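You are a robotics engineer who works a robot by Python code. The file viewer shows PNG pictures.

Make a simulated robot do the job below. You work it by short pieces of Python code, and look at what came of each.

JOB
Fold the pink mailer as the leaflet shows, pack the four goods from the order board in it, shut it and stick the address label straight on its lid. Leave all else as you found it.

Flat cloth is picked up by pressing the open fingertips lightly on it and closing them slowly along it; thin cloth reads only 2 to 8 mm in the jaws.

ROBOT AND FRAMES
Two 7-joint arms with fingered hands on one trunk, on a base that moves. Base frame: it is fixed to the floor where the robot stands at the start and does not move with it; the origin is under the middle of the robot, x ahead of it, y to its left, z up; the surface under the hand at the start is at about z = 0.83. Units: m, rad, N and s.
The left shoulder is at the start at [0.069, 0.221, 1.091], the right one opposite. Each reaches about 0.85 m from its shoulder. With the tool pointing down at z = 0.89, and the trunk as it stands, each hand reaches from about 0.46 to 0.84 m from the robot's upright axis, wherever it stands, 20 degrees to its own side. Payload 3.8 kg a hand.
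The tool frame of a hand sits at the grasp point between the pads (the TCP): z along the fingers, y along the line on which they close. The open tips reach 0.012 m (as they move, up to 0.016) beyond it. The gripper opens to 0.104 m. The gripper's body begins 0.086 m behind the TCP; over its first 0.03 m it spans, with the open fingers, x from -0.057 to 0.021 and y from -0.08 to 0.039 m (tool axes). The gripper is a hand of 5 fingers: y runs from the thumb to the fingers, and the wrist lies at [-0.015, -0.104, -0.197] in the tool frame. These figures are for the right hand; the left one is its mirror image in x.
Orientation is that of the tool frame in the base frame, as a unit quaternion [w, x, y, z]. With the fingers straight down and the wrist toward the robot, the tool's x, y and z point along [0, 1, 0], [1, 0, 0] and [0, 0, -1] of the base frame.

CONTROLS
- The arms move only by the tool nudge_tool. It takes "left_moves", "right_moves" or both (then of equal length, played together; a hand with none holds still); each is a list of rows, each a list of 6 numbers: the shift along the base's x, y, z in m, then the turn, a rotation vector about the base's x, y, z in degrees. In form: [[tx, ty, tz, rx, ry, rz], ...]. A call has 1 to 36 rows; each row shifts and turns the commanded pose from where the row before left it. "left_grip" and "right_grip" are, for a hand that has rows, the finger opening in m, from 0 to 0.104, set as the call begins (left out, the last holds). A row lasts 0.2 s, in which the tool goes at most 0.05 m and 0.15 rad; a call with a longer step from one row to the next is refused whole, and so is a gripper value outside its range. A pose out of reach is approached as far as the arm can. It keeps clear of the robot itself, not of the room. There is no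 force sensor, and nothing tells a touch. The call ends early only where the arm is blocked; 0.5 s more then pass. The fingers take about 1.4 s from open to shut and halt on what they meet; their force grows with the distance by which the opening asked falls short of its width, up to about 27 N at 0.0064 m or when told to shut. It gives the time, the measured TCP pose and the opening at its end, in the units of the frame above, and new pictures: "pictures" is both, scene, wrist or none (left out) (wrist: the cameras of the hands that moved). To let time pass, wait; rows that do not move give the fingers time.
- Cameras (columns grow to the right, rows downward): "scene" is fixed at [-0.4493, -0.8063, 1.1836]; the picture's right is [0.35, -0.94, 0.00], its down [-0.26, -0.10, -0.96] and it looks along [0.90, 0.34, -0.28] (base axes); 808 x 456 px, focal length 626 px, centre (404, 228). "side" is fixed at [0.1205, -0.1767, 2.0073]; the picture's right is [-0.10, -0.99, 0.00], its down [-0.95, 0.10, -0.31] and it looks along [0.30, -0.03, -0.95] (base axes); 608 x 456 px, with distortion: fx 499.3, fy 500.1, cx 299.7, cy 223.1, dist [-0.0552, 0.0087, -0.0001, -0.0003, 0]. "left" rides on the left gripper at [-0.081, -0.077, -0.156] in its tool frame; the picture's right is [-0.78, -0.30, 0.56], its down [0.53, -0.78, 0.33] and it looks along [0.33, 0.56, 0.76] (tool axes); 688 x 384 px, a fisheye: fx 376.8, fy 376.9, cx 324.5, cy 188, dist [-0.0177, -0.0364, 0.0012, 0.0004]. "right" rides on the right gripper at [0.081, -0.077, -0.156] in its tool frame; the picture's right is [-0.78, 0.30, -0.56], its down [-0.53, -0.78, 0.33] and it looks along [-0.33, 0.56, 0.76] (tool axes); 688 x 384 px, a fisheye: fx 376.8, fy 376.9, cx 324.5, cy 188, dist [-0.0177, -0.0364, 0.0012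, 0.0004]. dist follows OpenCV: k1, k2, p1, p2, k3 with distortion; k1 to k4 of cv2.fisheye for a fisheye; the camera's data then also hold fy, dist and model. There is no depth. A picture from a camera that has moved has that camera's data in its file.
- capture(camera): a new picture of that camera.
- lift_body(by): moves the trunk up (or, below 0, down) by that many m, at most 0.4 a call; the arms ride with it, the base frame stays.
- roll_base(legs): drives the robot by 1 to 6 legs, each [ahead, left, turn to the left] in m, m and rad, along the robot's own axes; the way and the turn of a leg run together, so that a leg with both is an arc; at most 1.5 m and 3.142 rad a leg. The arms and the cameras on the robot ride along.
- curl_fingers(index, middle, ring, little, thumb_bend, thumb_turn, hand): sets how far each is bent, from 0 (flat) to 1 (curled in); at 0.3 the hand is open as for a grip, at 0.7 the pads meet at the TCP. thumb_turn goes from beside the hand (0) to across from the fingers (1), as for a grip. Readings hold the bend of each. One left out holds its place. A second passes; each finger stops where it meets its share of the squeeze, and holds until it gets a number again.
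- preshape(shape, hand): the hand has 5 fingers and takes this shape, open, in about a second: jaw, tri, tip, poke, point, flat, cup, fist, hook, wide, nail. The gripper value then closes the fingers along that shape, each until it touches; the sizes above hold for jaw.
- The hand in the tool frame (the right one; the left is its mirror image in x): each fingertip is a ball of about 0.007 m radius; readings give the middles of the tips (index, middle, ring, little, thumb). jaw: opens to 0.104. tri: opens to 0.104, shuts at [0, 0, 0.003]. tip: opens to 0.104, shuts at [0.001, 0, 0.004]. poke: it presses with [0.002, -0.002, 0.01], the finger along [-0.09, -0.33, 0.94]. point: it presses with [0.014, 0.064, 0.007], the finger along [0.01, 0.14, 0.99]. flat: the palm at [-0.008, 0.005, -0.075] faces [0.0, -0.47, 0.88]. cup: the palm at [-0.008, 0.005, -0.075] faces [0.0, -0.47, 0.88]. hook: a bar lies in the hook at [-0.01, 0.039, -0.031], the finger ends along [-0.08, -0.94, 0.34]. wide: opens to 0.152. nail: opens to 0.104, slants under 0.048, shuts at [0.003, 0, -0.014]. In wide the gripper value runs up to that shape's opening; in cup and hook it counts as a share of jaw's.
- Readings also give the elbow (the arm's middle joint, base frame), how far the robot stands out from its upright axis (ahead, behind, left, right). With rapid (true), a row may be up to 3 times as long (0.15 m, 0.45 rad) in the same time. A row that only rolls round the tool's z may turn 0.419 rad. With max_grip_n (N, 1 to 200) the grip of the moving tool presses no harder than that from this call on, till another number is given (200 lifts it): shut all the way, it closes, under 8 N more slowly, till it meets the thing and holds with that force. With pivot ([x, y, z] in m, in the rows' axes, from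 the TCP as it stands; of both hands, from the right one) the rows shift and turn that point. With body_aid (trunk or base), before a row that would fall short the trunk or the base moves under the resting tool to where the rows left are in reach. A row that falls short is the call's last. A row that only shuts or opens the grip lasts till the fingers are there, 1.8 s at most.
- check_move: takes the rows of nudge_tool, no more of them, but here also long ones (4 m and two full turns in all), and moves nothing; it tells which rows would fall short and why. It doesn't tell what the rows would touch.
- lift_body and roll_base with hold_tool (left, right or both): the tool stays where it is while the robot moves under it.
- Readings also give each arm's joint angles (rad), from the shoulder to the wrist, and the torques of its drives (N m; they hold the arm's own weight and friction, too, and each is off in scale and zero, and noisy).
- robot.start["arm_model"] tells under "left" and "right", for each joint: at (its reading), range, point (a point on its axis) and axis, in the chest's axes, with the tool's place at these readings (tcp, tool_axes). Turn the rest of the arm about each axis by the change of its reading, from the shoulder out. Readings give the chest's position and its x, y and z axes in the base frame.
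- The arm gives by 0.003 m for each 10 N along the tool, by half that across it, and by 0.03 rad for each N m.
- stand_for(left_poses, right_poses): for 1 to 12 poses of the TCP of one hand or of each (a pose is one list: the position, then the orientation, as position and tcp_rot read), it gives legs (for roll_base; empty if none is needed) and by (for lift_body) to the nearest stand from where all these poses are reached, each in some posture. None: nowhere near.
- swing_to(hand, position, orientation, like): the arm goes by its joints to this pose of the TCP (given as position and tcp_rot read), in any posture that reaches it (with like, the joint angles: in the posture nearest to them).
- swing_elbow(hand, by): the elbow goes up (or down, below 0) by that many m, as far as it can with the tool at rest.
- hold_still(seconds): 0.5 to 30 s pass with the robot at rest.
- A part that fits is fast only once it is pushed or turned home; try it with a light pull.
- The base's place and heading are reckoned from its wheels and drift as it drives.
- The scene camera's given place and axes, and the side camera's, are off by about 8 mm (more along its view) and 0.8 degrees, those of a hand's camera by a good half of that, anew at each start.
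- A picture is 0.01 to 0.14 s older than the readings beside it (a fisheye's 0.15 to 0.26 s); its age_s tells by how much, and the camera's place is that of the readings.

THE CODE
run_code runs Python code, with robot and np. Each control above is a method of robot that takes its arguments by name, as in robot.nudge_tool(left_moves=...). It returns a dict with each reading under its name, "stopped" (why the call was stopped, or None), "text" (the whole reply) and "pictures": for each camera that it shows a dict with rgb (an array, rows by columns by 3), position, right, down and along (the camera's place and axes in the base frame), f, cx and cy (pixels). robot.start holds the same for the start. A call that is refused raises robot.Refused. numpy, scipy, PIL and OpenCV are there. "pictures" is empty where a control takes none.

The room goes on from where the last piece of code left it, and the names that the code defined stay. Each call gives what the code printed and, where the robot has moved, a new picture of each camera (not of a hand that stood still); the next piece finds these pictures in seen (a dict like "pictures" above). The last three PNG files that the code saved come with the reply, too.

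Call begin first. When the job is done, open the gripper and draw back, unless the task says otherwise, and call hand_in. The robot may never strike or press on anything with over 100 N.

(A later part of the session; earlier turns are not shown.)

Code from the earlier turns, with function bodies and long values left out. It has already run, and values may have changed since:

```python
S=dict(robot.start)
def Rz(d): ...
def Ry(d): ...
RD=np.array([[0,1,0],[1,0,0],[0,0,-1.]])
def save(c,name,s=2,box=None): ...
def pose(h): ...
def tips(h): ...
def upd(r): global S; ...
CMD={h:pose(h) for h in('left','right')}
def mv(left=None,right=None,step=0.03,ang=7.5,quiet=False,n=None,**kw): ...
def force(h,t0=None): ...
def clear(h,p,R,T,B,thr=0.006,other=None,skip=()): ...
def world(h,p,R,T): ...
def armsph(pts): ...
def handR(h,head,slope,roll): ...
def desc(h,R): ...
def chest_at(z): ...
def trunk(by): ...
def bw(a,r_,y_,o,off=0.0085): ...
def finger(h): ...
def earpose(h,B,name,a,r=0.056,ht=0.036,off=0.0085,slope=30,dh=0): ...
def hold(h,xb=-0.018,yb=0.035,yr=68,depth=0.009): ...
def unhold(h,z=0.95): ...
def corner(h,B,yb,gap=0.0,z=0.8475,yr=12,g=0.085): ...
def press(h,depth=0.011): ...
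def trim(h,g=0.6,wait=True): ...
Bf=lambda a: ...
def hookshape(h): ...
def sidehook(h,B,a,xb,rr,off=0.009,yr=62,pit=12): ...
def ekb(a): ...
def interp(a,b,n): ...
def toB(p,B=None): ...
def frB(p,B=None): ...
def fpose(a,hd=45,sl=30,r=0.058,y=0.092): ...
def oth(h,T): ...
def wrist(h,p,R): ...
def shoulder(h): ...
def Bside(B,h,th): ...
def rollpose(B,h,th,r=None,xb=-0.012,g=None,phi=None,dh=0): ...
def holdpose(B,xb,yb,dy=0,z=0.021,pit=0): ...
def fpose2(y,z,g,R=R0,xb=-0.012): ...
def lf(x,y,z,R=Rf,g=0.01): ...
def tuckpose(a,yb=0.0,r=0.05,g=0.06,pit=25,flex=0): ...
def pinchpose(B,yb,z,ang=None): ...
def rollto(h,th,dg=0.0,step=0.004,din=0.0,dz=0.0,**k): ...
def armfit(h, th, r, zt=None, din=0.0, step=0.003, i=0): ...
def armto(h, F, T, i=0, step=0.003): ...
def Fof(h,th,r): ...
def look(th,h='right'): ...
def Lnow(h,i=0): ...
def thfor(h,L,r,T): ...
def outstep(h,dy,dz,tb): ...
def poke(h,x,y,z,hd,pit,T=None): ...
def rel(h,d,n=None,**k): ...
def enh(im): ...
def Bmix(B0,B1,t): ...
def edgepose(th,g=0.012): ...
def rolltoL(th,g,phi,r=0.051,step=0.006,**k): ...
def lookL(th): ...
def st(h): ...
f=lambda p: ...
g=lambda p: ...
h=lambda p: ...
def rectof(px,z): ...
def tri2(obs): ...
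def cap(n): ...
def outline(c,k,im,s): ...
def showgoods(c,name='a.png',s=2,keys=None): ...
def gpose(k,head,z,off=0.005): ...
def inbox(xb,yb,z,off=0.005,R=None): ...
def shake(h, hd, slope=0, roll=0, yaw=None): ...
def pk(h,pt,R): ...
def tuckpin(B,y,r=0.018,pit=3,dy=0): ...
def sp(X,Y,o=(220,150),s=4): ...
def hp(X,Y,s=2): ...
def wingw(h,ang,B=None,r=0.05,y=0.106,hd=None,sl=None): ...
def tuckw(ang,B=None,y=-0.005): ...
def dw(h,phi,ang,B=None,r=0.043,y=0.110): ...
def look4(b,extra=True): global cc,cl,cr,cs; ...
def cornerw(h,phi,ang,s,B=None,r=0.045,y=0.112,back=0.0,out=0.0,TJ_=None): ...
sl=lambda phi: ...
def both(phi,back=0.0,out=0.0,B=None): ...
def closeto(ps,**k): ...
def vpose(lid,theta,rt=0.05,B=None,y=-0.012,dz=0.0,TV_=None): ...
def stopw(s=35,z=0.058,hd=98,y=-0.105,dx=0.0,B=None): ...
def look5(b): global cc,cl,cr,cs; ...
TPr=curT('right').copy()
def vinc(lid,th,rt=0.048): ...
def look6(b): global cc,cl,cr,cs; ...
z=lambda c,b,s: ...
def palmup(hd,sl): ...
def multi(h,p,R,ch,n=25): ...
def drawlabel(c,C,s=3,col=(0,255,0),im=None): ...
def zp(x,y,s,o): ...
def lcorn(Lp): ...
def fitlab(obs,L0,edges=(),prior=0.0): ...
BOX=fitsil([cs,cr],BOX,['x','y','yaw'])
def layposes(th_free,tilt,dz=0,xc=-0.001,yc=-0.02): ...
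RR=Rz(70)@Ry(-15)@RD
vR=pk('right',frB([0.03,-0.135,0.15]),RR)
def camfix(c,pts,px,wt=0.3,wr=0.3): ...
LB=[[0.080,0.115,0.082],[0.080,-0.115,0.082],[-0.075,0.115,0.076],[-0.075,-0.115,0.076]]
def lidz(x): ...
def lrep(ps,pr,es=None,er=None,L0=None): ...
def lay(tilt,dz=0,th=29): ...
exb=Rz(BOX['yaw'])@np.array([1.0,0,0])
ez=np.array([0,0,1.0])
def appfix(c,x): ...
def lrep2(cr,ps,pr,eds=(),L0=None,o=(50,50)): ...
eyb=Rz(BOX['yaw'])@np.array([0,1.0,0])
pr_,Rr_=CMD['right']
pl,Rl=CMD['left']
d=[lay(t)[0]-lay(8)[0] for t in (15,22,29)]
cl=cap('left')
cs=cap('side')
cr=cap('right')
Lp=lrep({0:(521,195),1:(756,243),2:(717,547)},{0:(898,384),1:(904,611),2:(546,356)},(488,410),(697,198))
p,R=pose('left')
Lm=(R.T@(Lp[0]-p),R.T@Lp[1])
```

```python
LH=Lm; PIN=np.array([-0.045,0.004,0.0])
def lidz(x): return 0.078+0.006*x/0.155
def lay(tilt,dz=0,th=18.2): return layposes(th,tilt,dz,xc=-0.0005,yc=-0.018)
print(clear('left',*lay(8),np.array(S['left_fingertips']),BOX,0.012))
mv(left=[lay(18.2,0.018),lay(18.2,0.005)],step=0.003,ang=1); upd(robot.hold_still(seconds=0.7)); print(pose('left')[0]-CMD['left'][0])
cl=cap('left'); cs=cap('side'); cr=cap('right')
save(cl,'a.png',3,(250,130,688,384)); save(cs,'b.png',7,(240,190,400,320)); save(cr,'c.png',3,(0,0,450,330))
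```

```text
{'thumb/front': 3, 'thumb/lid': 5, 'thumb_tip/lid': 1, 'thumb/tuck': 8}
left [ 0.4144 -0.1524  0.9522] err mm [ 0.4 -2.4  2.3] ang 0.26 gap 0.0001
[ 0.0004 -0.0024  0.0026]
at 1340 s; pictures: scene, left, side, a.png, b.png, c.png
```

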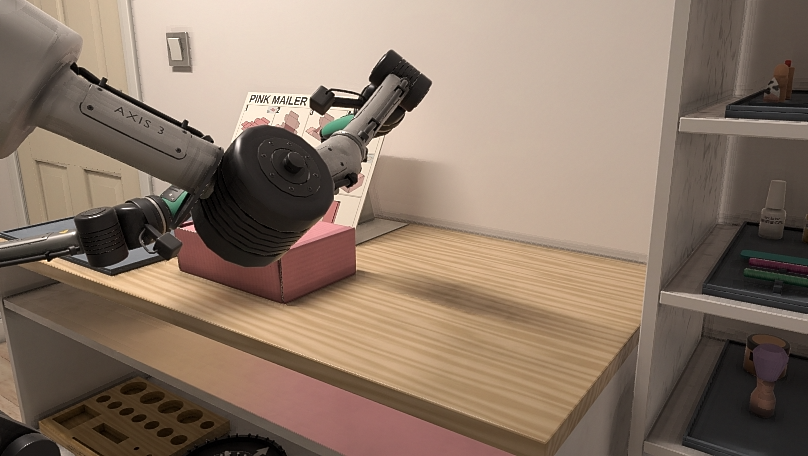

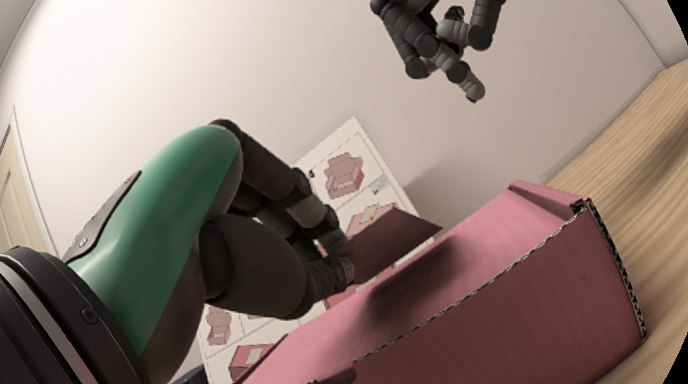

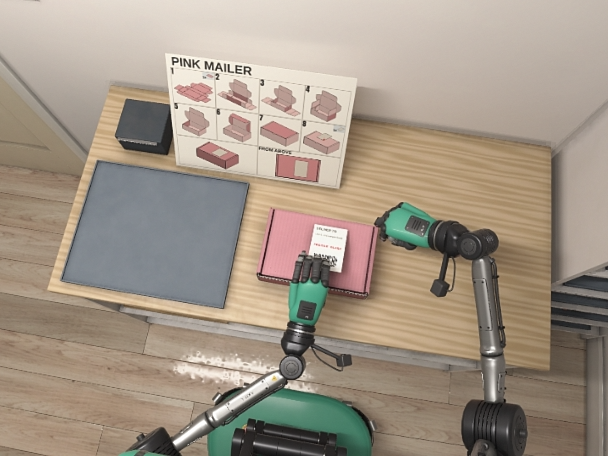

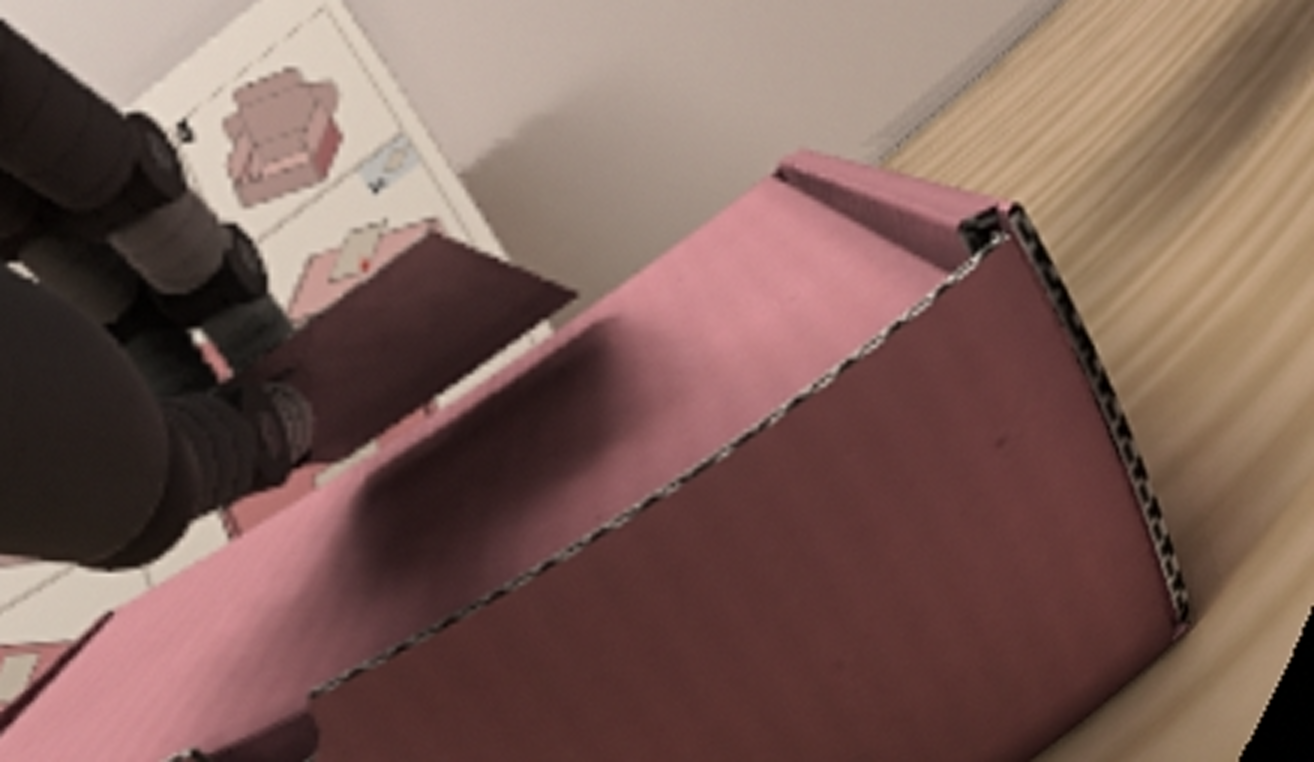

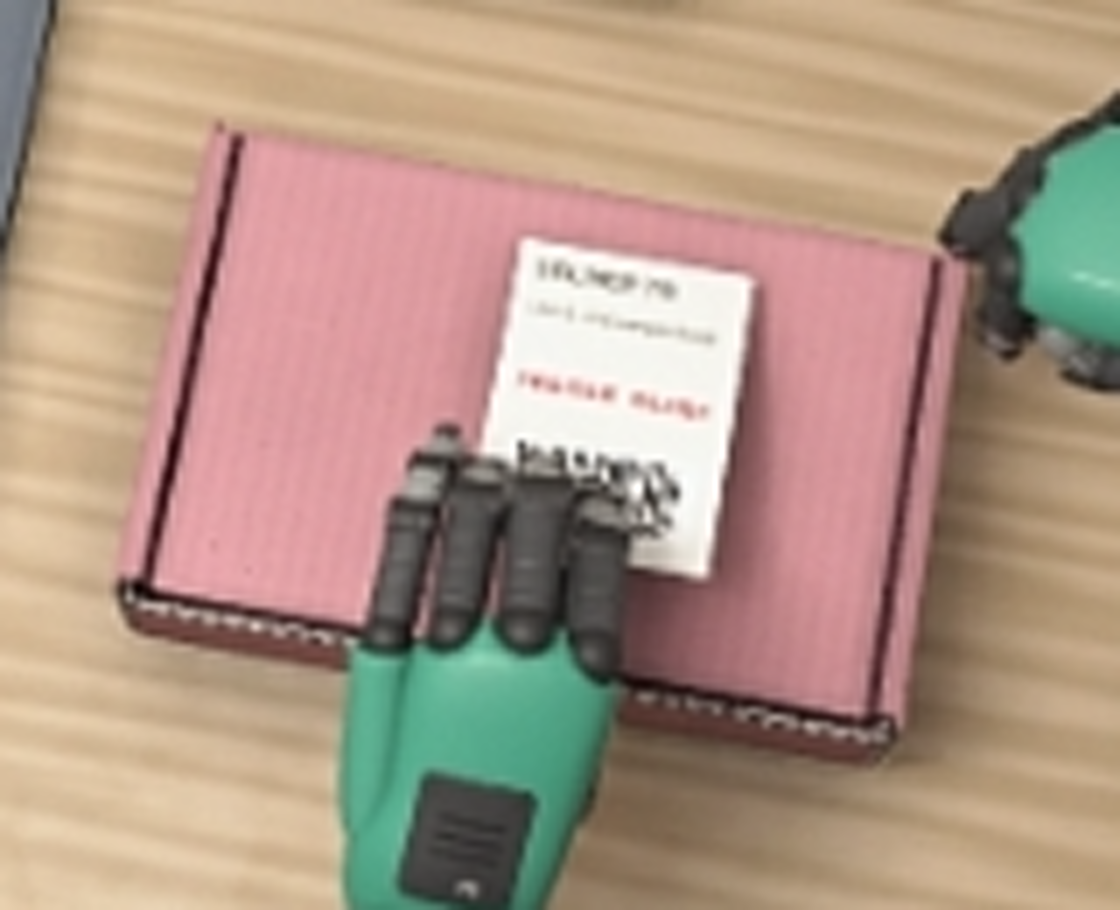

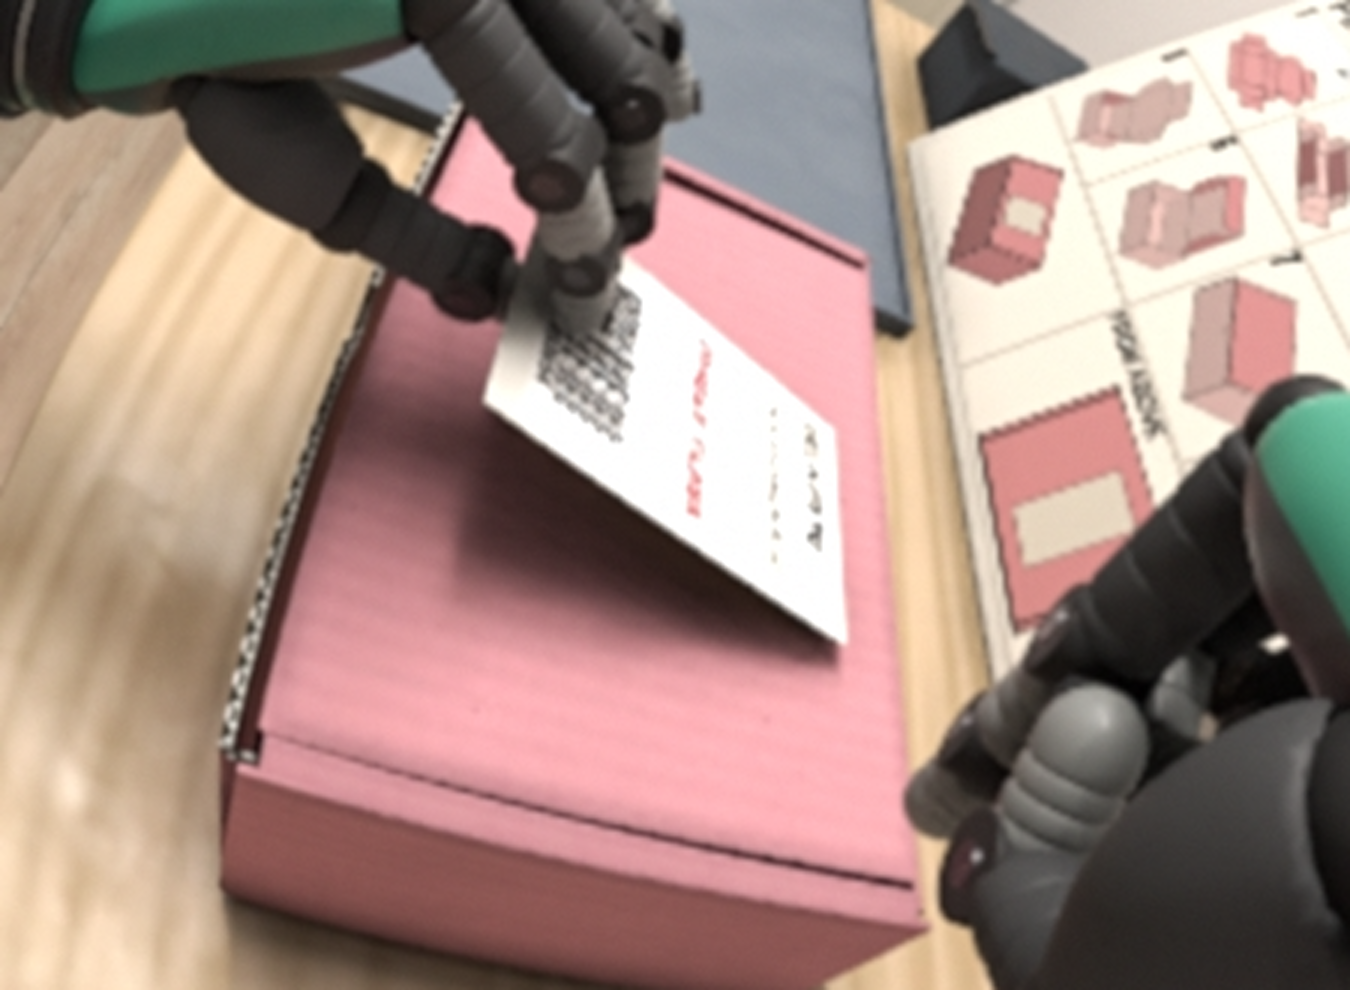

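```python
Lp=lrep({0:(521,236),1:(756,277),2:(706,579)},{0:(833,428),1:(847,646),2:(483,400)},(479,455),(628,259))
off=np.array([0,0.0015,0])
def lay2(t,dz=0): 
    p,R=lay(t,dz); return (p+off,R)
mv(left=[lay2(18.2,0.002),lay2(18.2,0),lay2(15),lay2(12),lay2(9.5)],step=0.002); upd(robot.hold_still(seconds=0.5))
print([toB(t) for t in tips('left')])
cl=cap('left'); cs=cap('side'); cr=cap('right')
save(cl,'a.png',3,(250,100,688,384)); save(cs,'b.png',7,(240,190,400,320)); save(cr,'c.png',3,(0,0,450,330))
```

```text
res [ 0.3  0.3 -0.8 -0.2  0.3  0.4  0.4  0.7 -0.1 -0.5  0.  -0.   0.2 -0.1]
centre [ 0.4593 -0.1551  0.9358] ypr [-2.2 17.4 -0.6]
[[ 0.0591  0.0187  0.0881]
 [ 0.059  -0.0573  0.0888]
 [-0.0516 -0.0569  0.1236]
 [-0.0515  0.0191  0.1228]] [-0.2307 17.4478 -0.57  ]
left [ 0.4102 -0.1512  0.9311] err mm [-0.1 -2.8  1.4] ang 0.16 gap 0.0001
[array([-0.0427, -0.0232,  0.1028]), array([-0.0443, -0.0056,  0.1036]), array([-0.0458,  0.01  ,  0.1071]), array([-0.0414,  0.0228,  0.1343]), array([-0.0466, -0.0153,  0.0903])]
at 1344 s; pictures: scene, left, side, a.png, b.png, c.png
```

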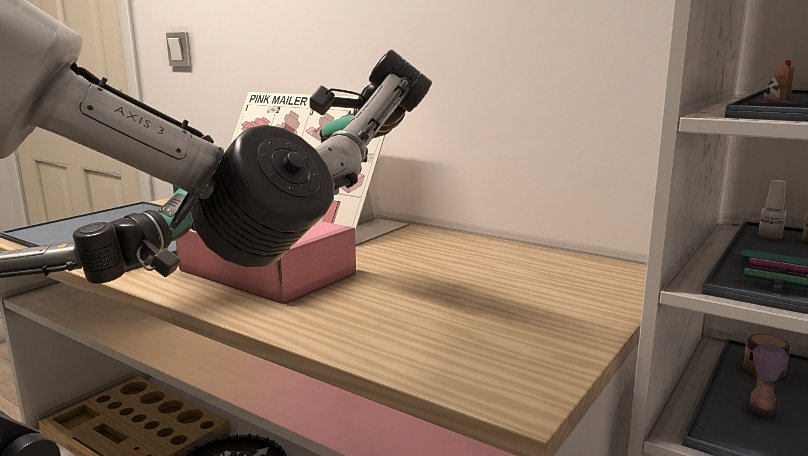

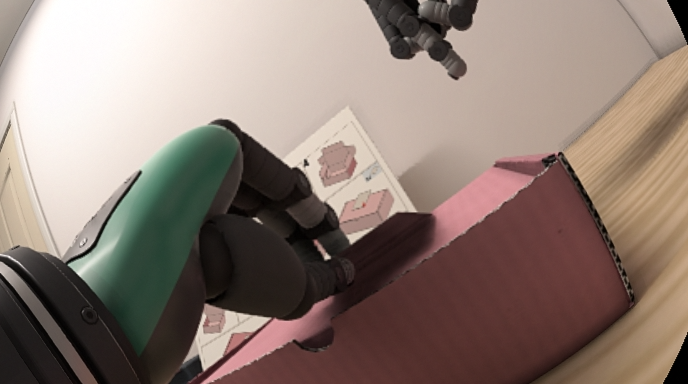

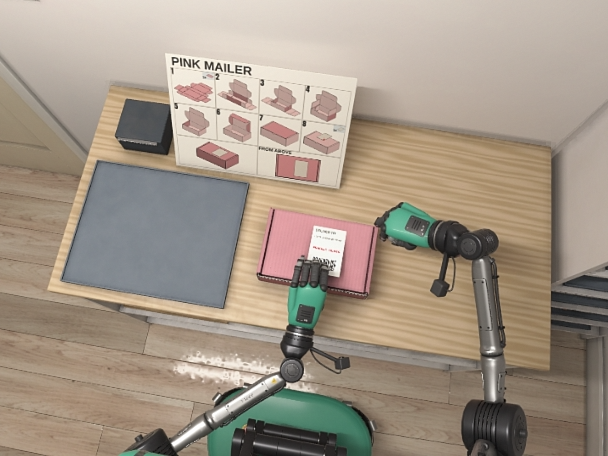

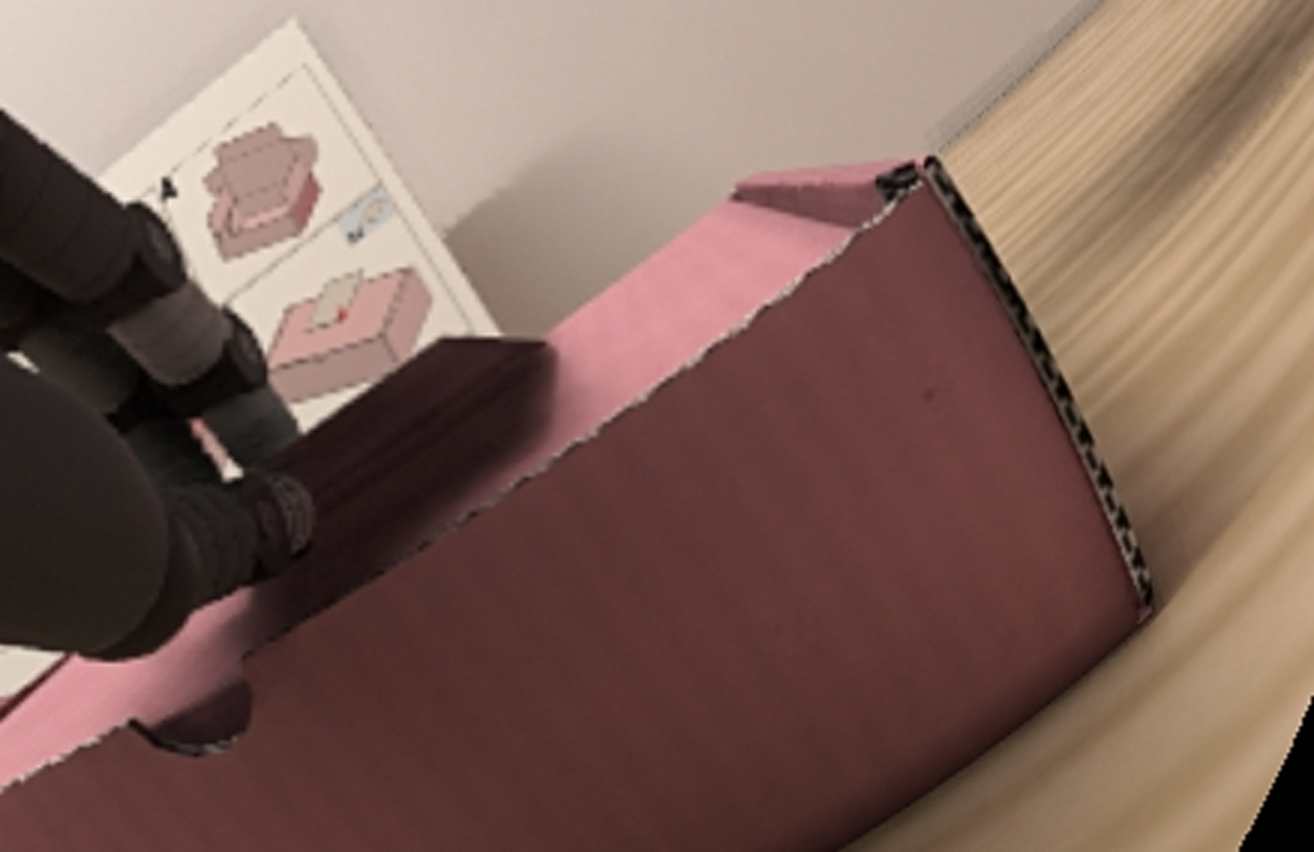

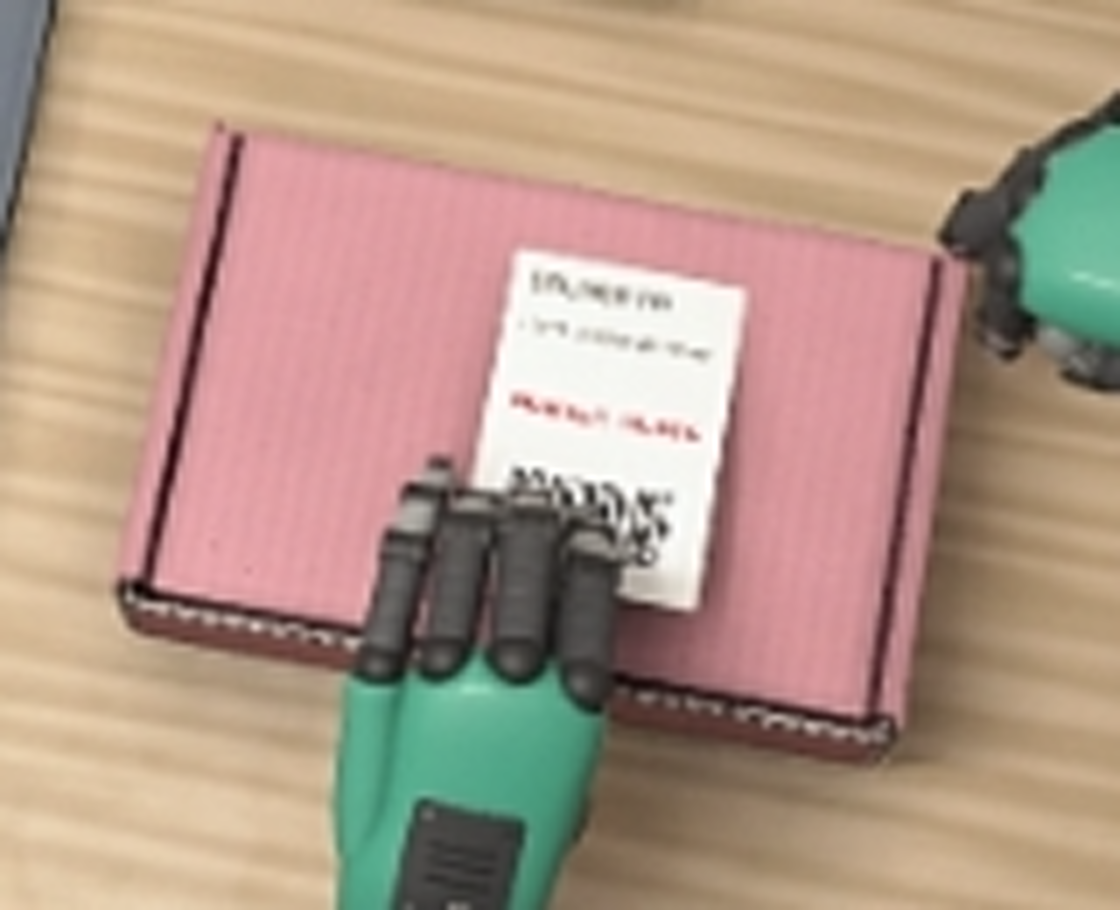

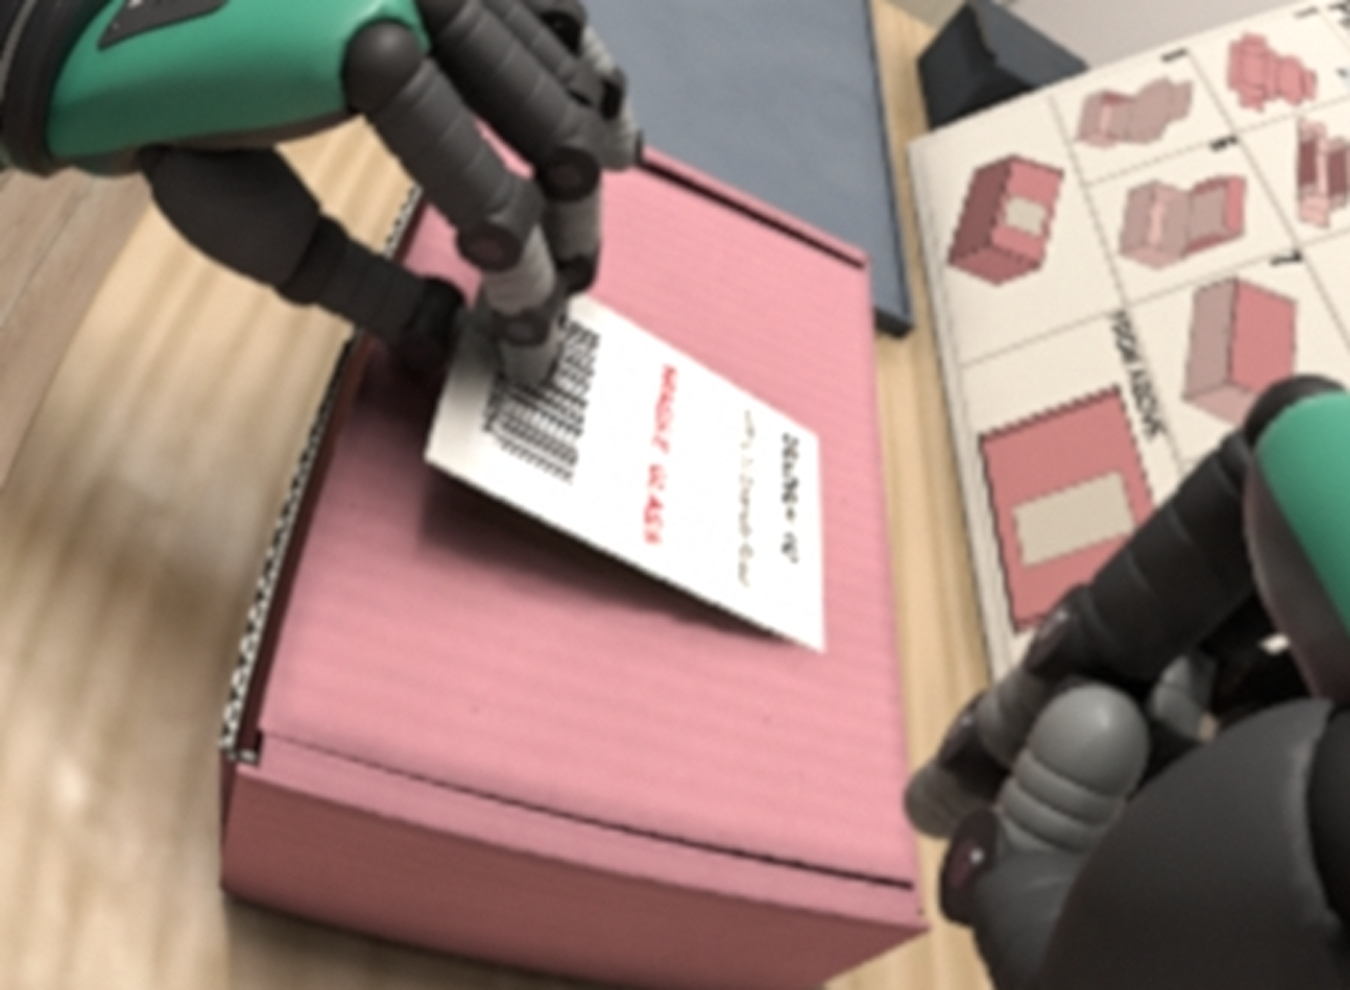

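```python
Lp=lrep({0:(517,247),1:(747,288),2:(694,612)},{0:(818,438),1:(825,653),2:(423,459)},(471,485),(582,293))
RR=Rz(70)@Ry(-22)@RD
TPr0=np.array(TPr); tipR=np.array(S['right_fingertips'][0])
def pkr(b,R=None):
    R=RR if R is None else R
    return (frB(b)-R@tipR,R)
mv(right=[pkr([0.038,-0.024,0.125]),pkr([0.038,-0.024,0.100])],step=0.012,quiet=True); print(trim('right'))
mv(right=[pkr([0.038,-0.024,0.096])],n=3); upd(robot.hold_still(seconds=0.5))
t0=force('right'); print(toB(tips('right')[0]),S['right_fingertips'][0])
for i in range(10):
    rel('right',[0,0,-0.001],n=1); upd(robot.hold_still(seconds=0.5)); F=force('right',t0)
    print(i,toB(tips('right')[0]),'cmd',round(CMD['right'][0][2],4),'tcp',round(pose('right')[0][2],4),S['right_fingertips'][0],F.round(1))
    if F[2]>2.0: break
cl=cap('left'); cs=cap('side'); cr=cap('right')
save(cl,'a.png',4,(270,130,520,340)); save(cs,'b.png',7,(240,190,400,320)); save(cr,'c.png',3,(50,50,450,384))
```

```text
res [ 0.1 -0.1 -0.4 -0.1  0.2  0.4  0.3  0.1 -0.3 -0.1  0.3 -0.2  0.3  0.3]
centre [ 0.4558 -0.1537  0.9207] ypr [-2.2  9.2  0.8]
[[ 0.0577  0.02    0.0819]
 [ 0.0573 -0.056   0.0808]
 [-0.0572 -0.0557  0.0995]
 [-0.0568  0.0203  0.1005]] [-0.1663  9.2347  0.8284]
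[ 0.0001  0.0007 -0.0002]
right [ 0.4949 -0.16    0.9294] err mm [-1.   0.9  1.3] ang 0.29 gap 0.0001
[ 0.037  -0.0233  0.0974] [0.0023, -0.0019, 0.0015]
0 [ 0.0378 -0.0242  0.0968] cmd 0.9271 tcp 0.9289 [0.0023, -0.0019, 0.0015] [-0.5 -1.2 -0. ]
1 [ 0.0378 -0.0242  0.0949] cmd 0.9261 tcp 0.927 [0.0023, -0.0019, 0.0015] [-0.6 -1.1 -0.1]
2 [ 0.0375 -0.0254  0.0939] cmd 0.9251 tcp 0.926 [0.0023, -0.0019, 0.0015] [-0.1 -1.1 -0.3]
3 [ 0.0374 -0.0238  0.0921] cmd 0.9241 tcp 0.9242 [0.0023, -0.0019, 0.0015] [ 0.1 -0.6 -0.2]
4 [ 0.0375 -0.0239  0.0921] cmd 0.9231 tcp 0.9242 [0.0023, -0.0019, 0.0015] [ 0.4 -0.2 -0.5]
5 [ 0.0383 -0.0246  0.0921] cmd 0.9221 tcp 0.9242 [0.0023, -0.0019, 0.0015] [-0.2 -0.8  0. ]
6 [ 0.0375 -0.0221  0.0885] cmd 0.9211 tcp 0.9208 [0.0022, 0.0003, 0.0026] [-0.1 -0.7  0.9]
7 [ 0.0386 -0.0196  0.0872] cmd 0.9201 tcp 0.9202 [0.002, 0.0023, 0.0042] [-0.6 -0.7  2.6]
at 1357 s; pictures: scene, right, side, a.png, b.png, c.png
```

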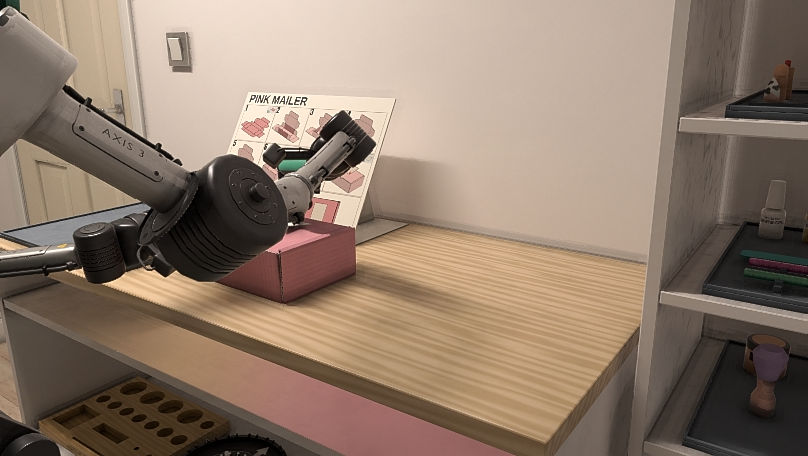

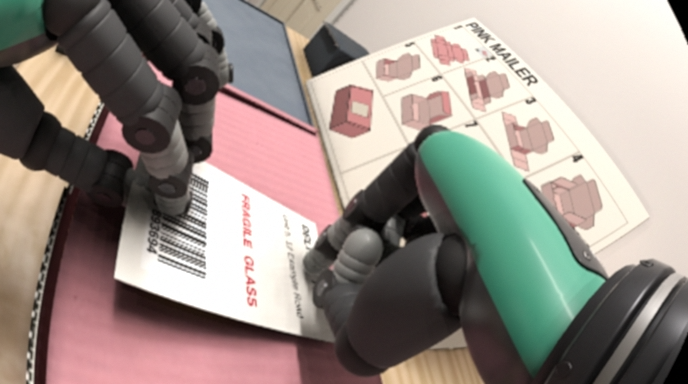

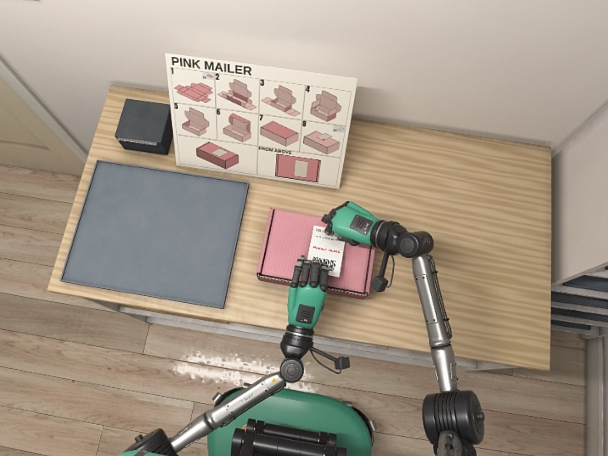

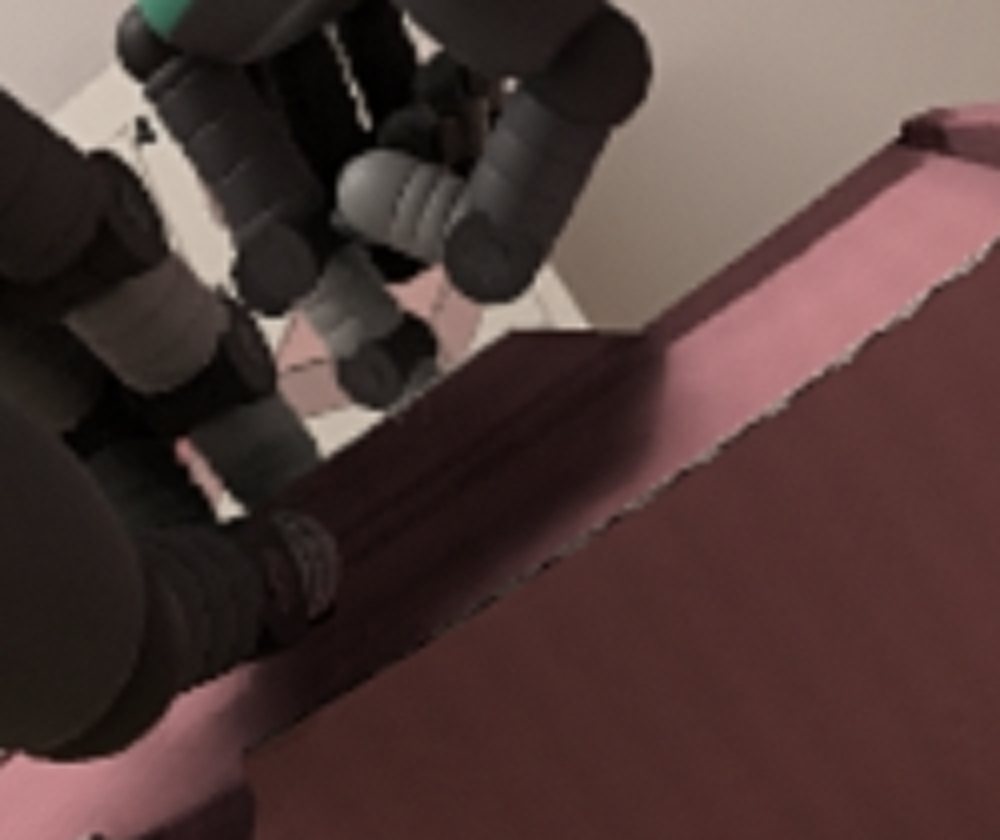

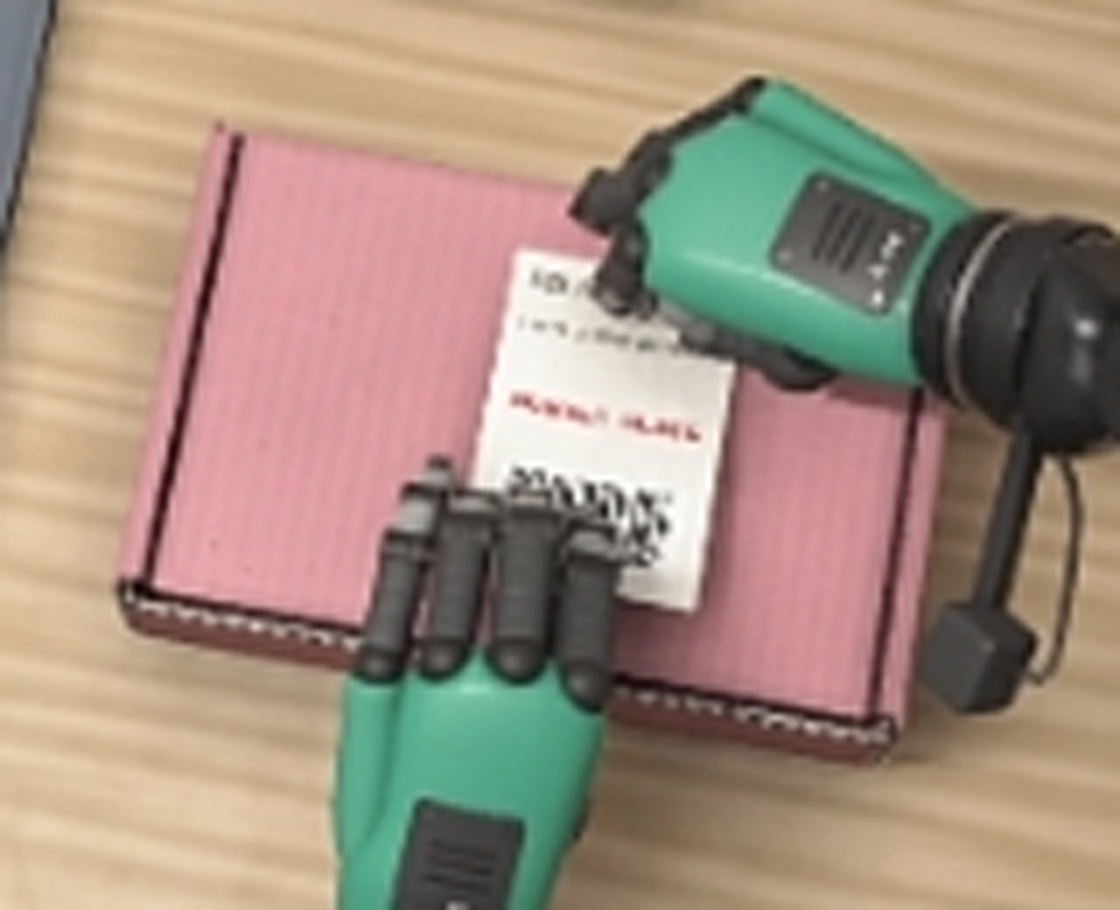

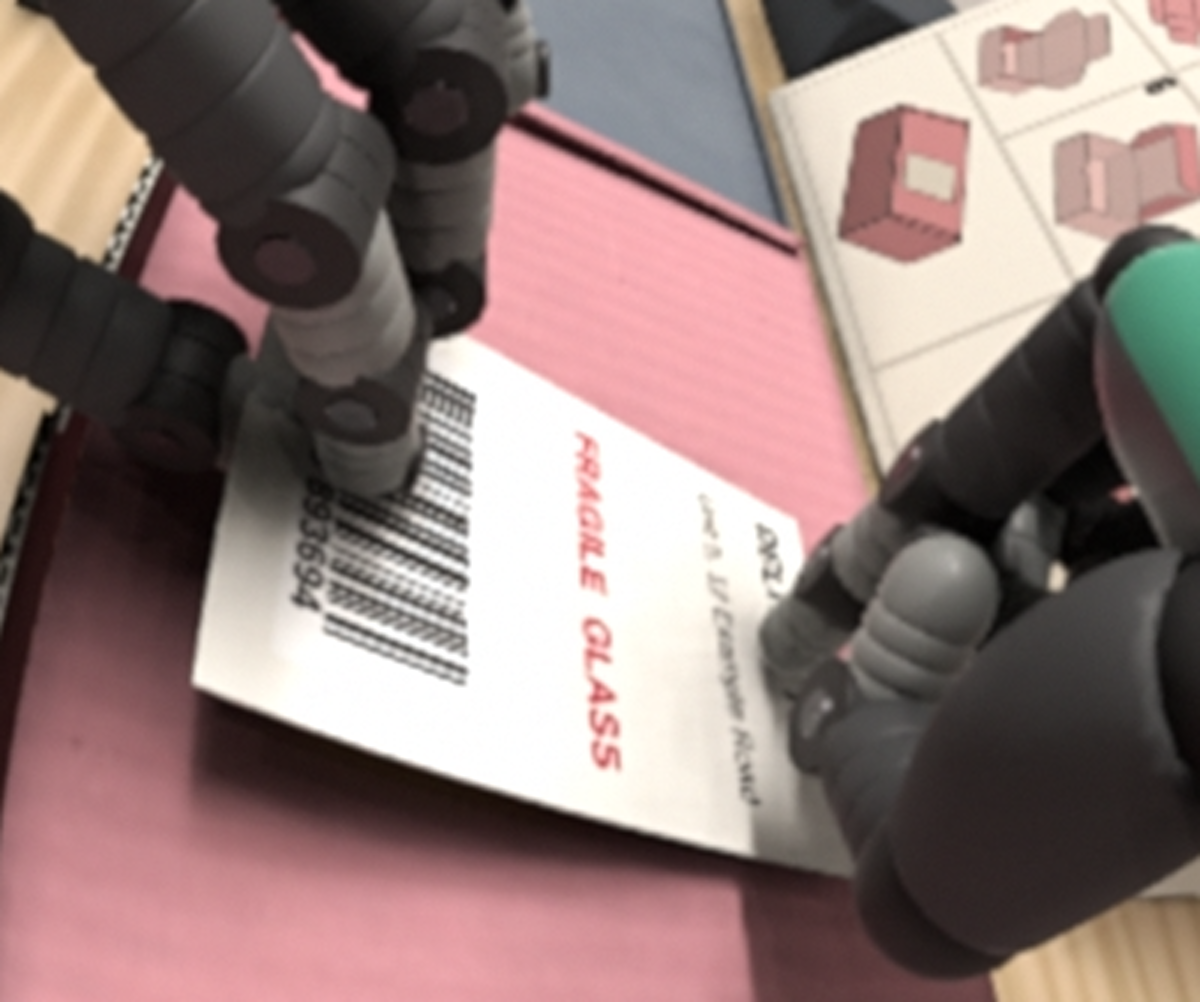

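```python
upd(robot.curl_fingers(index=0.57,middle=0.57,ring=0.57,little=0.56,hand='left')); upd(robot.hold_still(seconds=0.5))
print(toB(tips('left')[4]),force('right',t0),toB(tips('right')[0]))
cs0=cap('side'); cr0=cap('right')
pl,Rl=CMD['left']
mv(left=[(pl-0.010*exb+0.001*ez,Rl)],n=7); upd(robot.hold_still(seconds=0.5))
print(toB(tips('left')[4]),force('right',t0),toB(tips('right')[0]))
cl=cap('left'); cs=cap('side'); cr=cap('right')
save(cr0,'a.png',3,(50,50,450,384)); save(cs,'b.png',7,(240,190,400,320)); save(cr,'c.png',3,(50,50,450,384))
```

```text
[-0.0464 -0.0152  0.09  ] [0.4229 0.5784 2.2263] [ 0.0388 -0.0217  0.0898]
left [ 0.4007 -0.1498  0.9314] err mm [ 0.4 -1.8  0.7] ang 0.24 gap 0.0189
[-0.0575 -0.0151  0.0916] [0.6331 0.3521 1.7672] [ 0.0387 -0.0234  0.0886]
at 1361 s; pictures: scene, left, side, a.png, b.png, c.png
```

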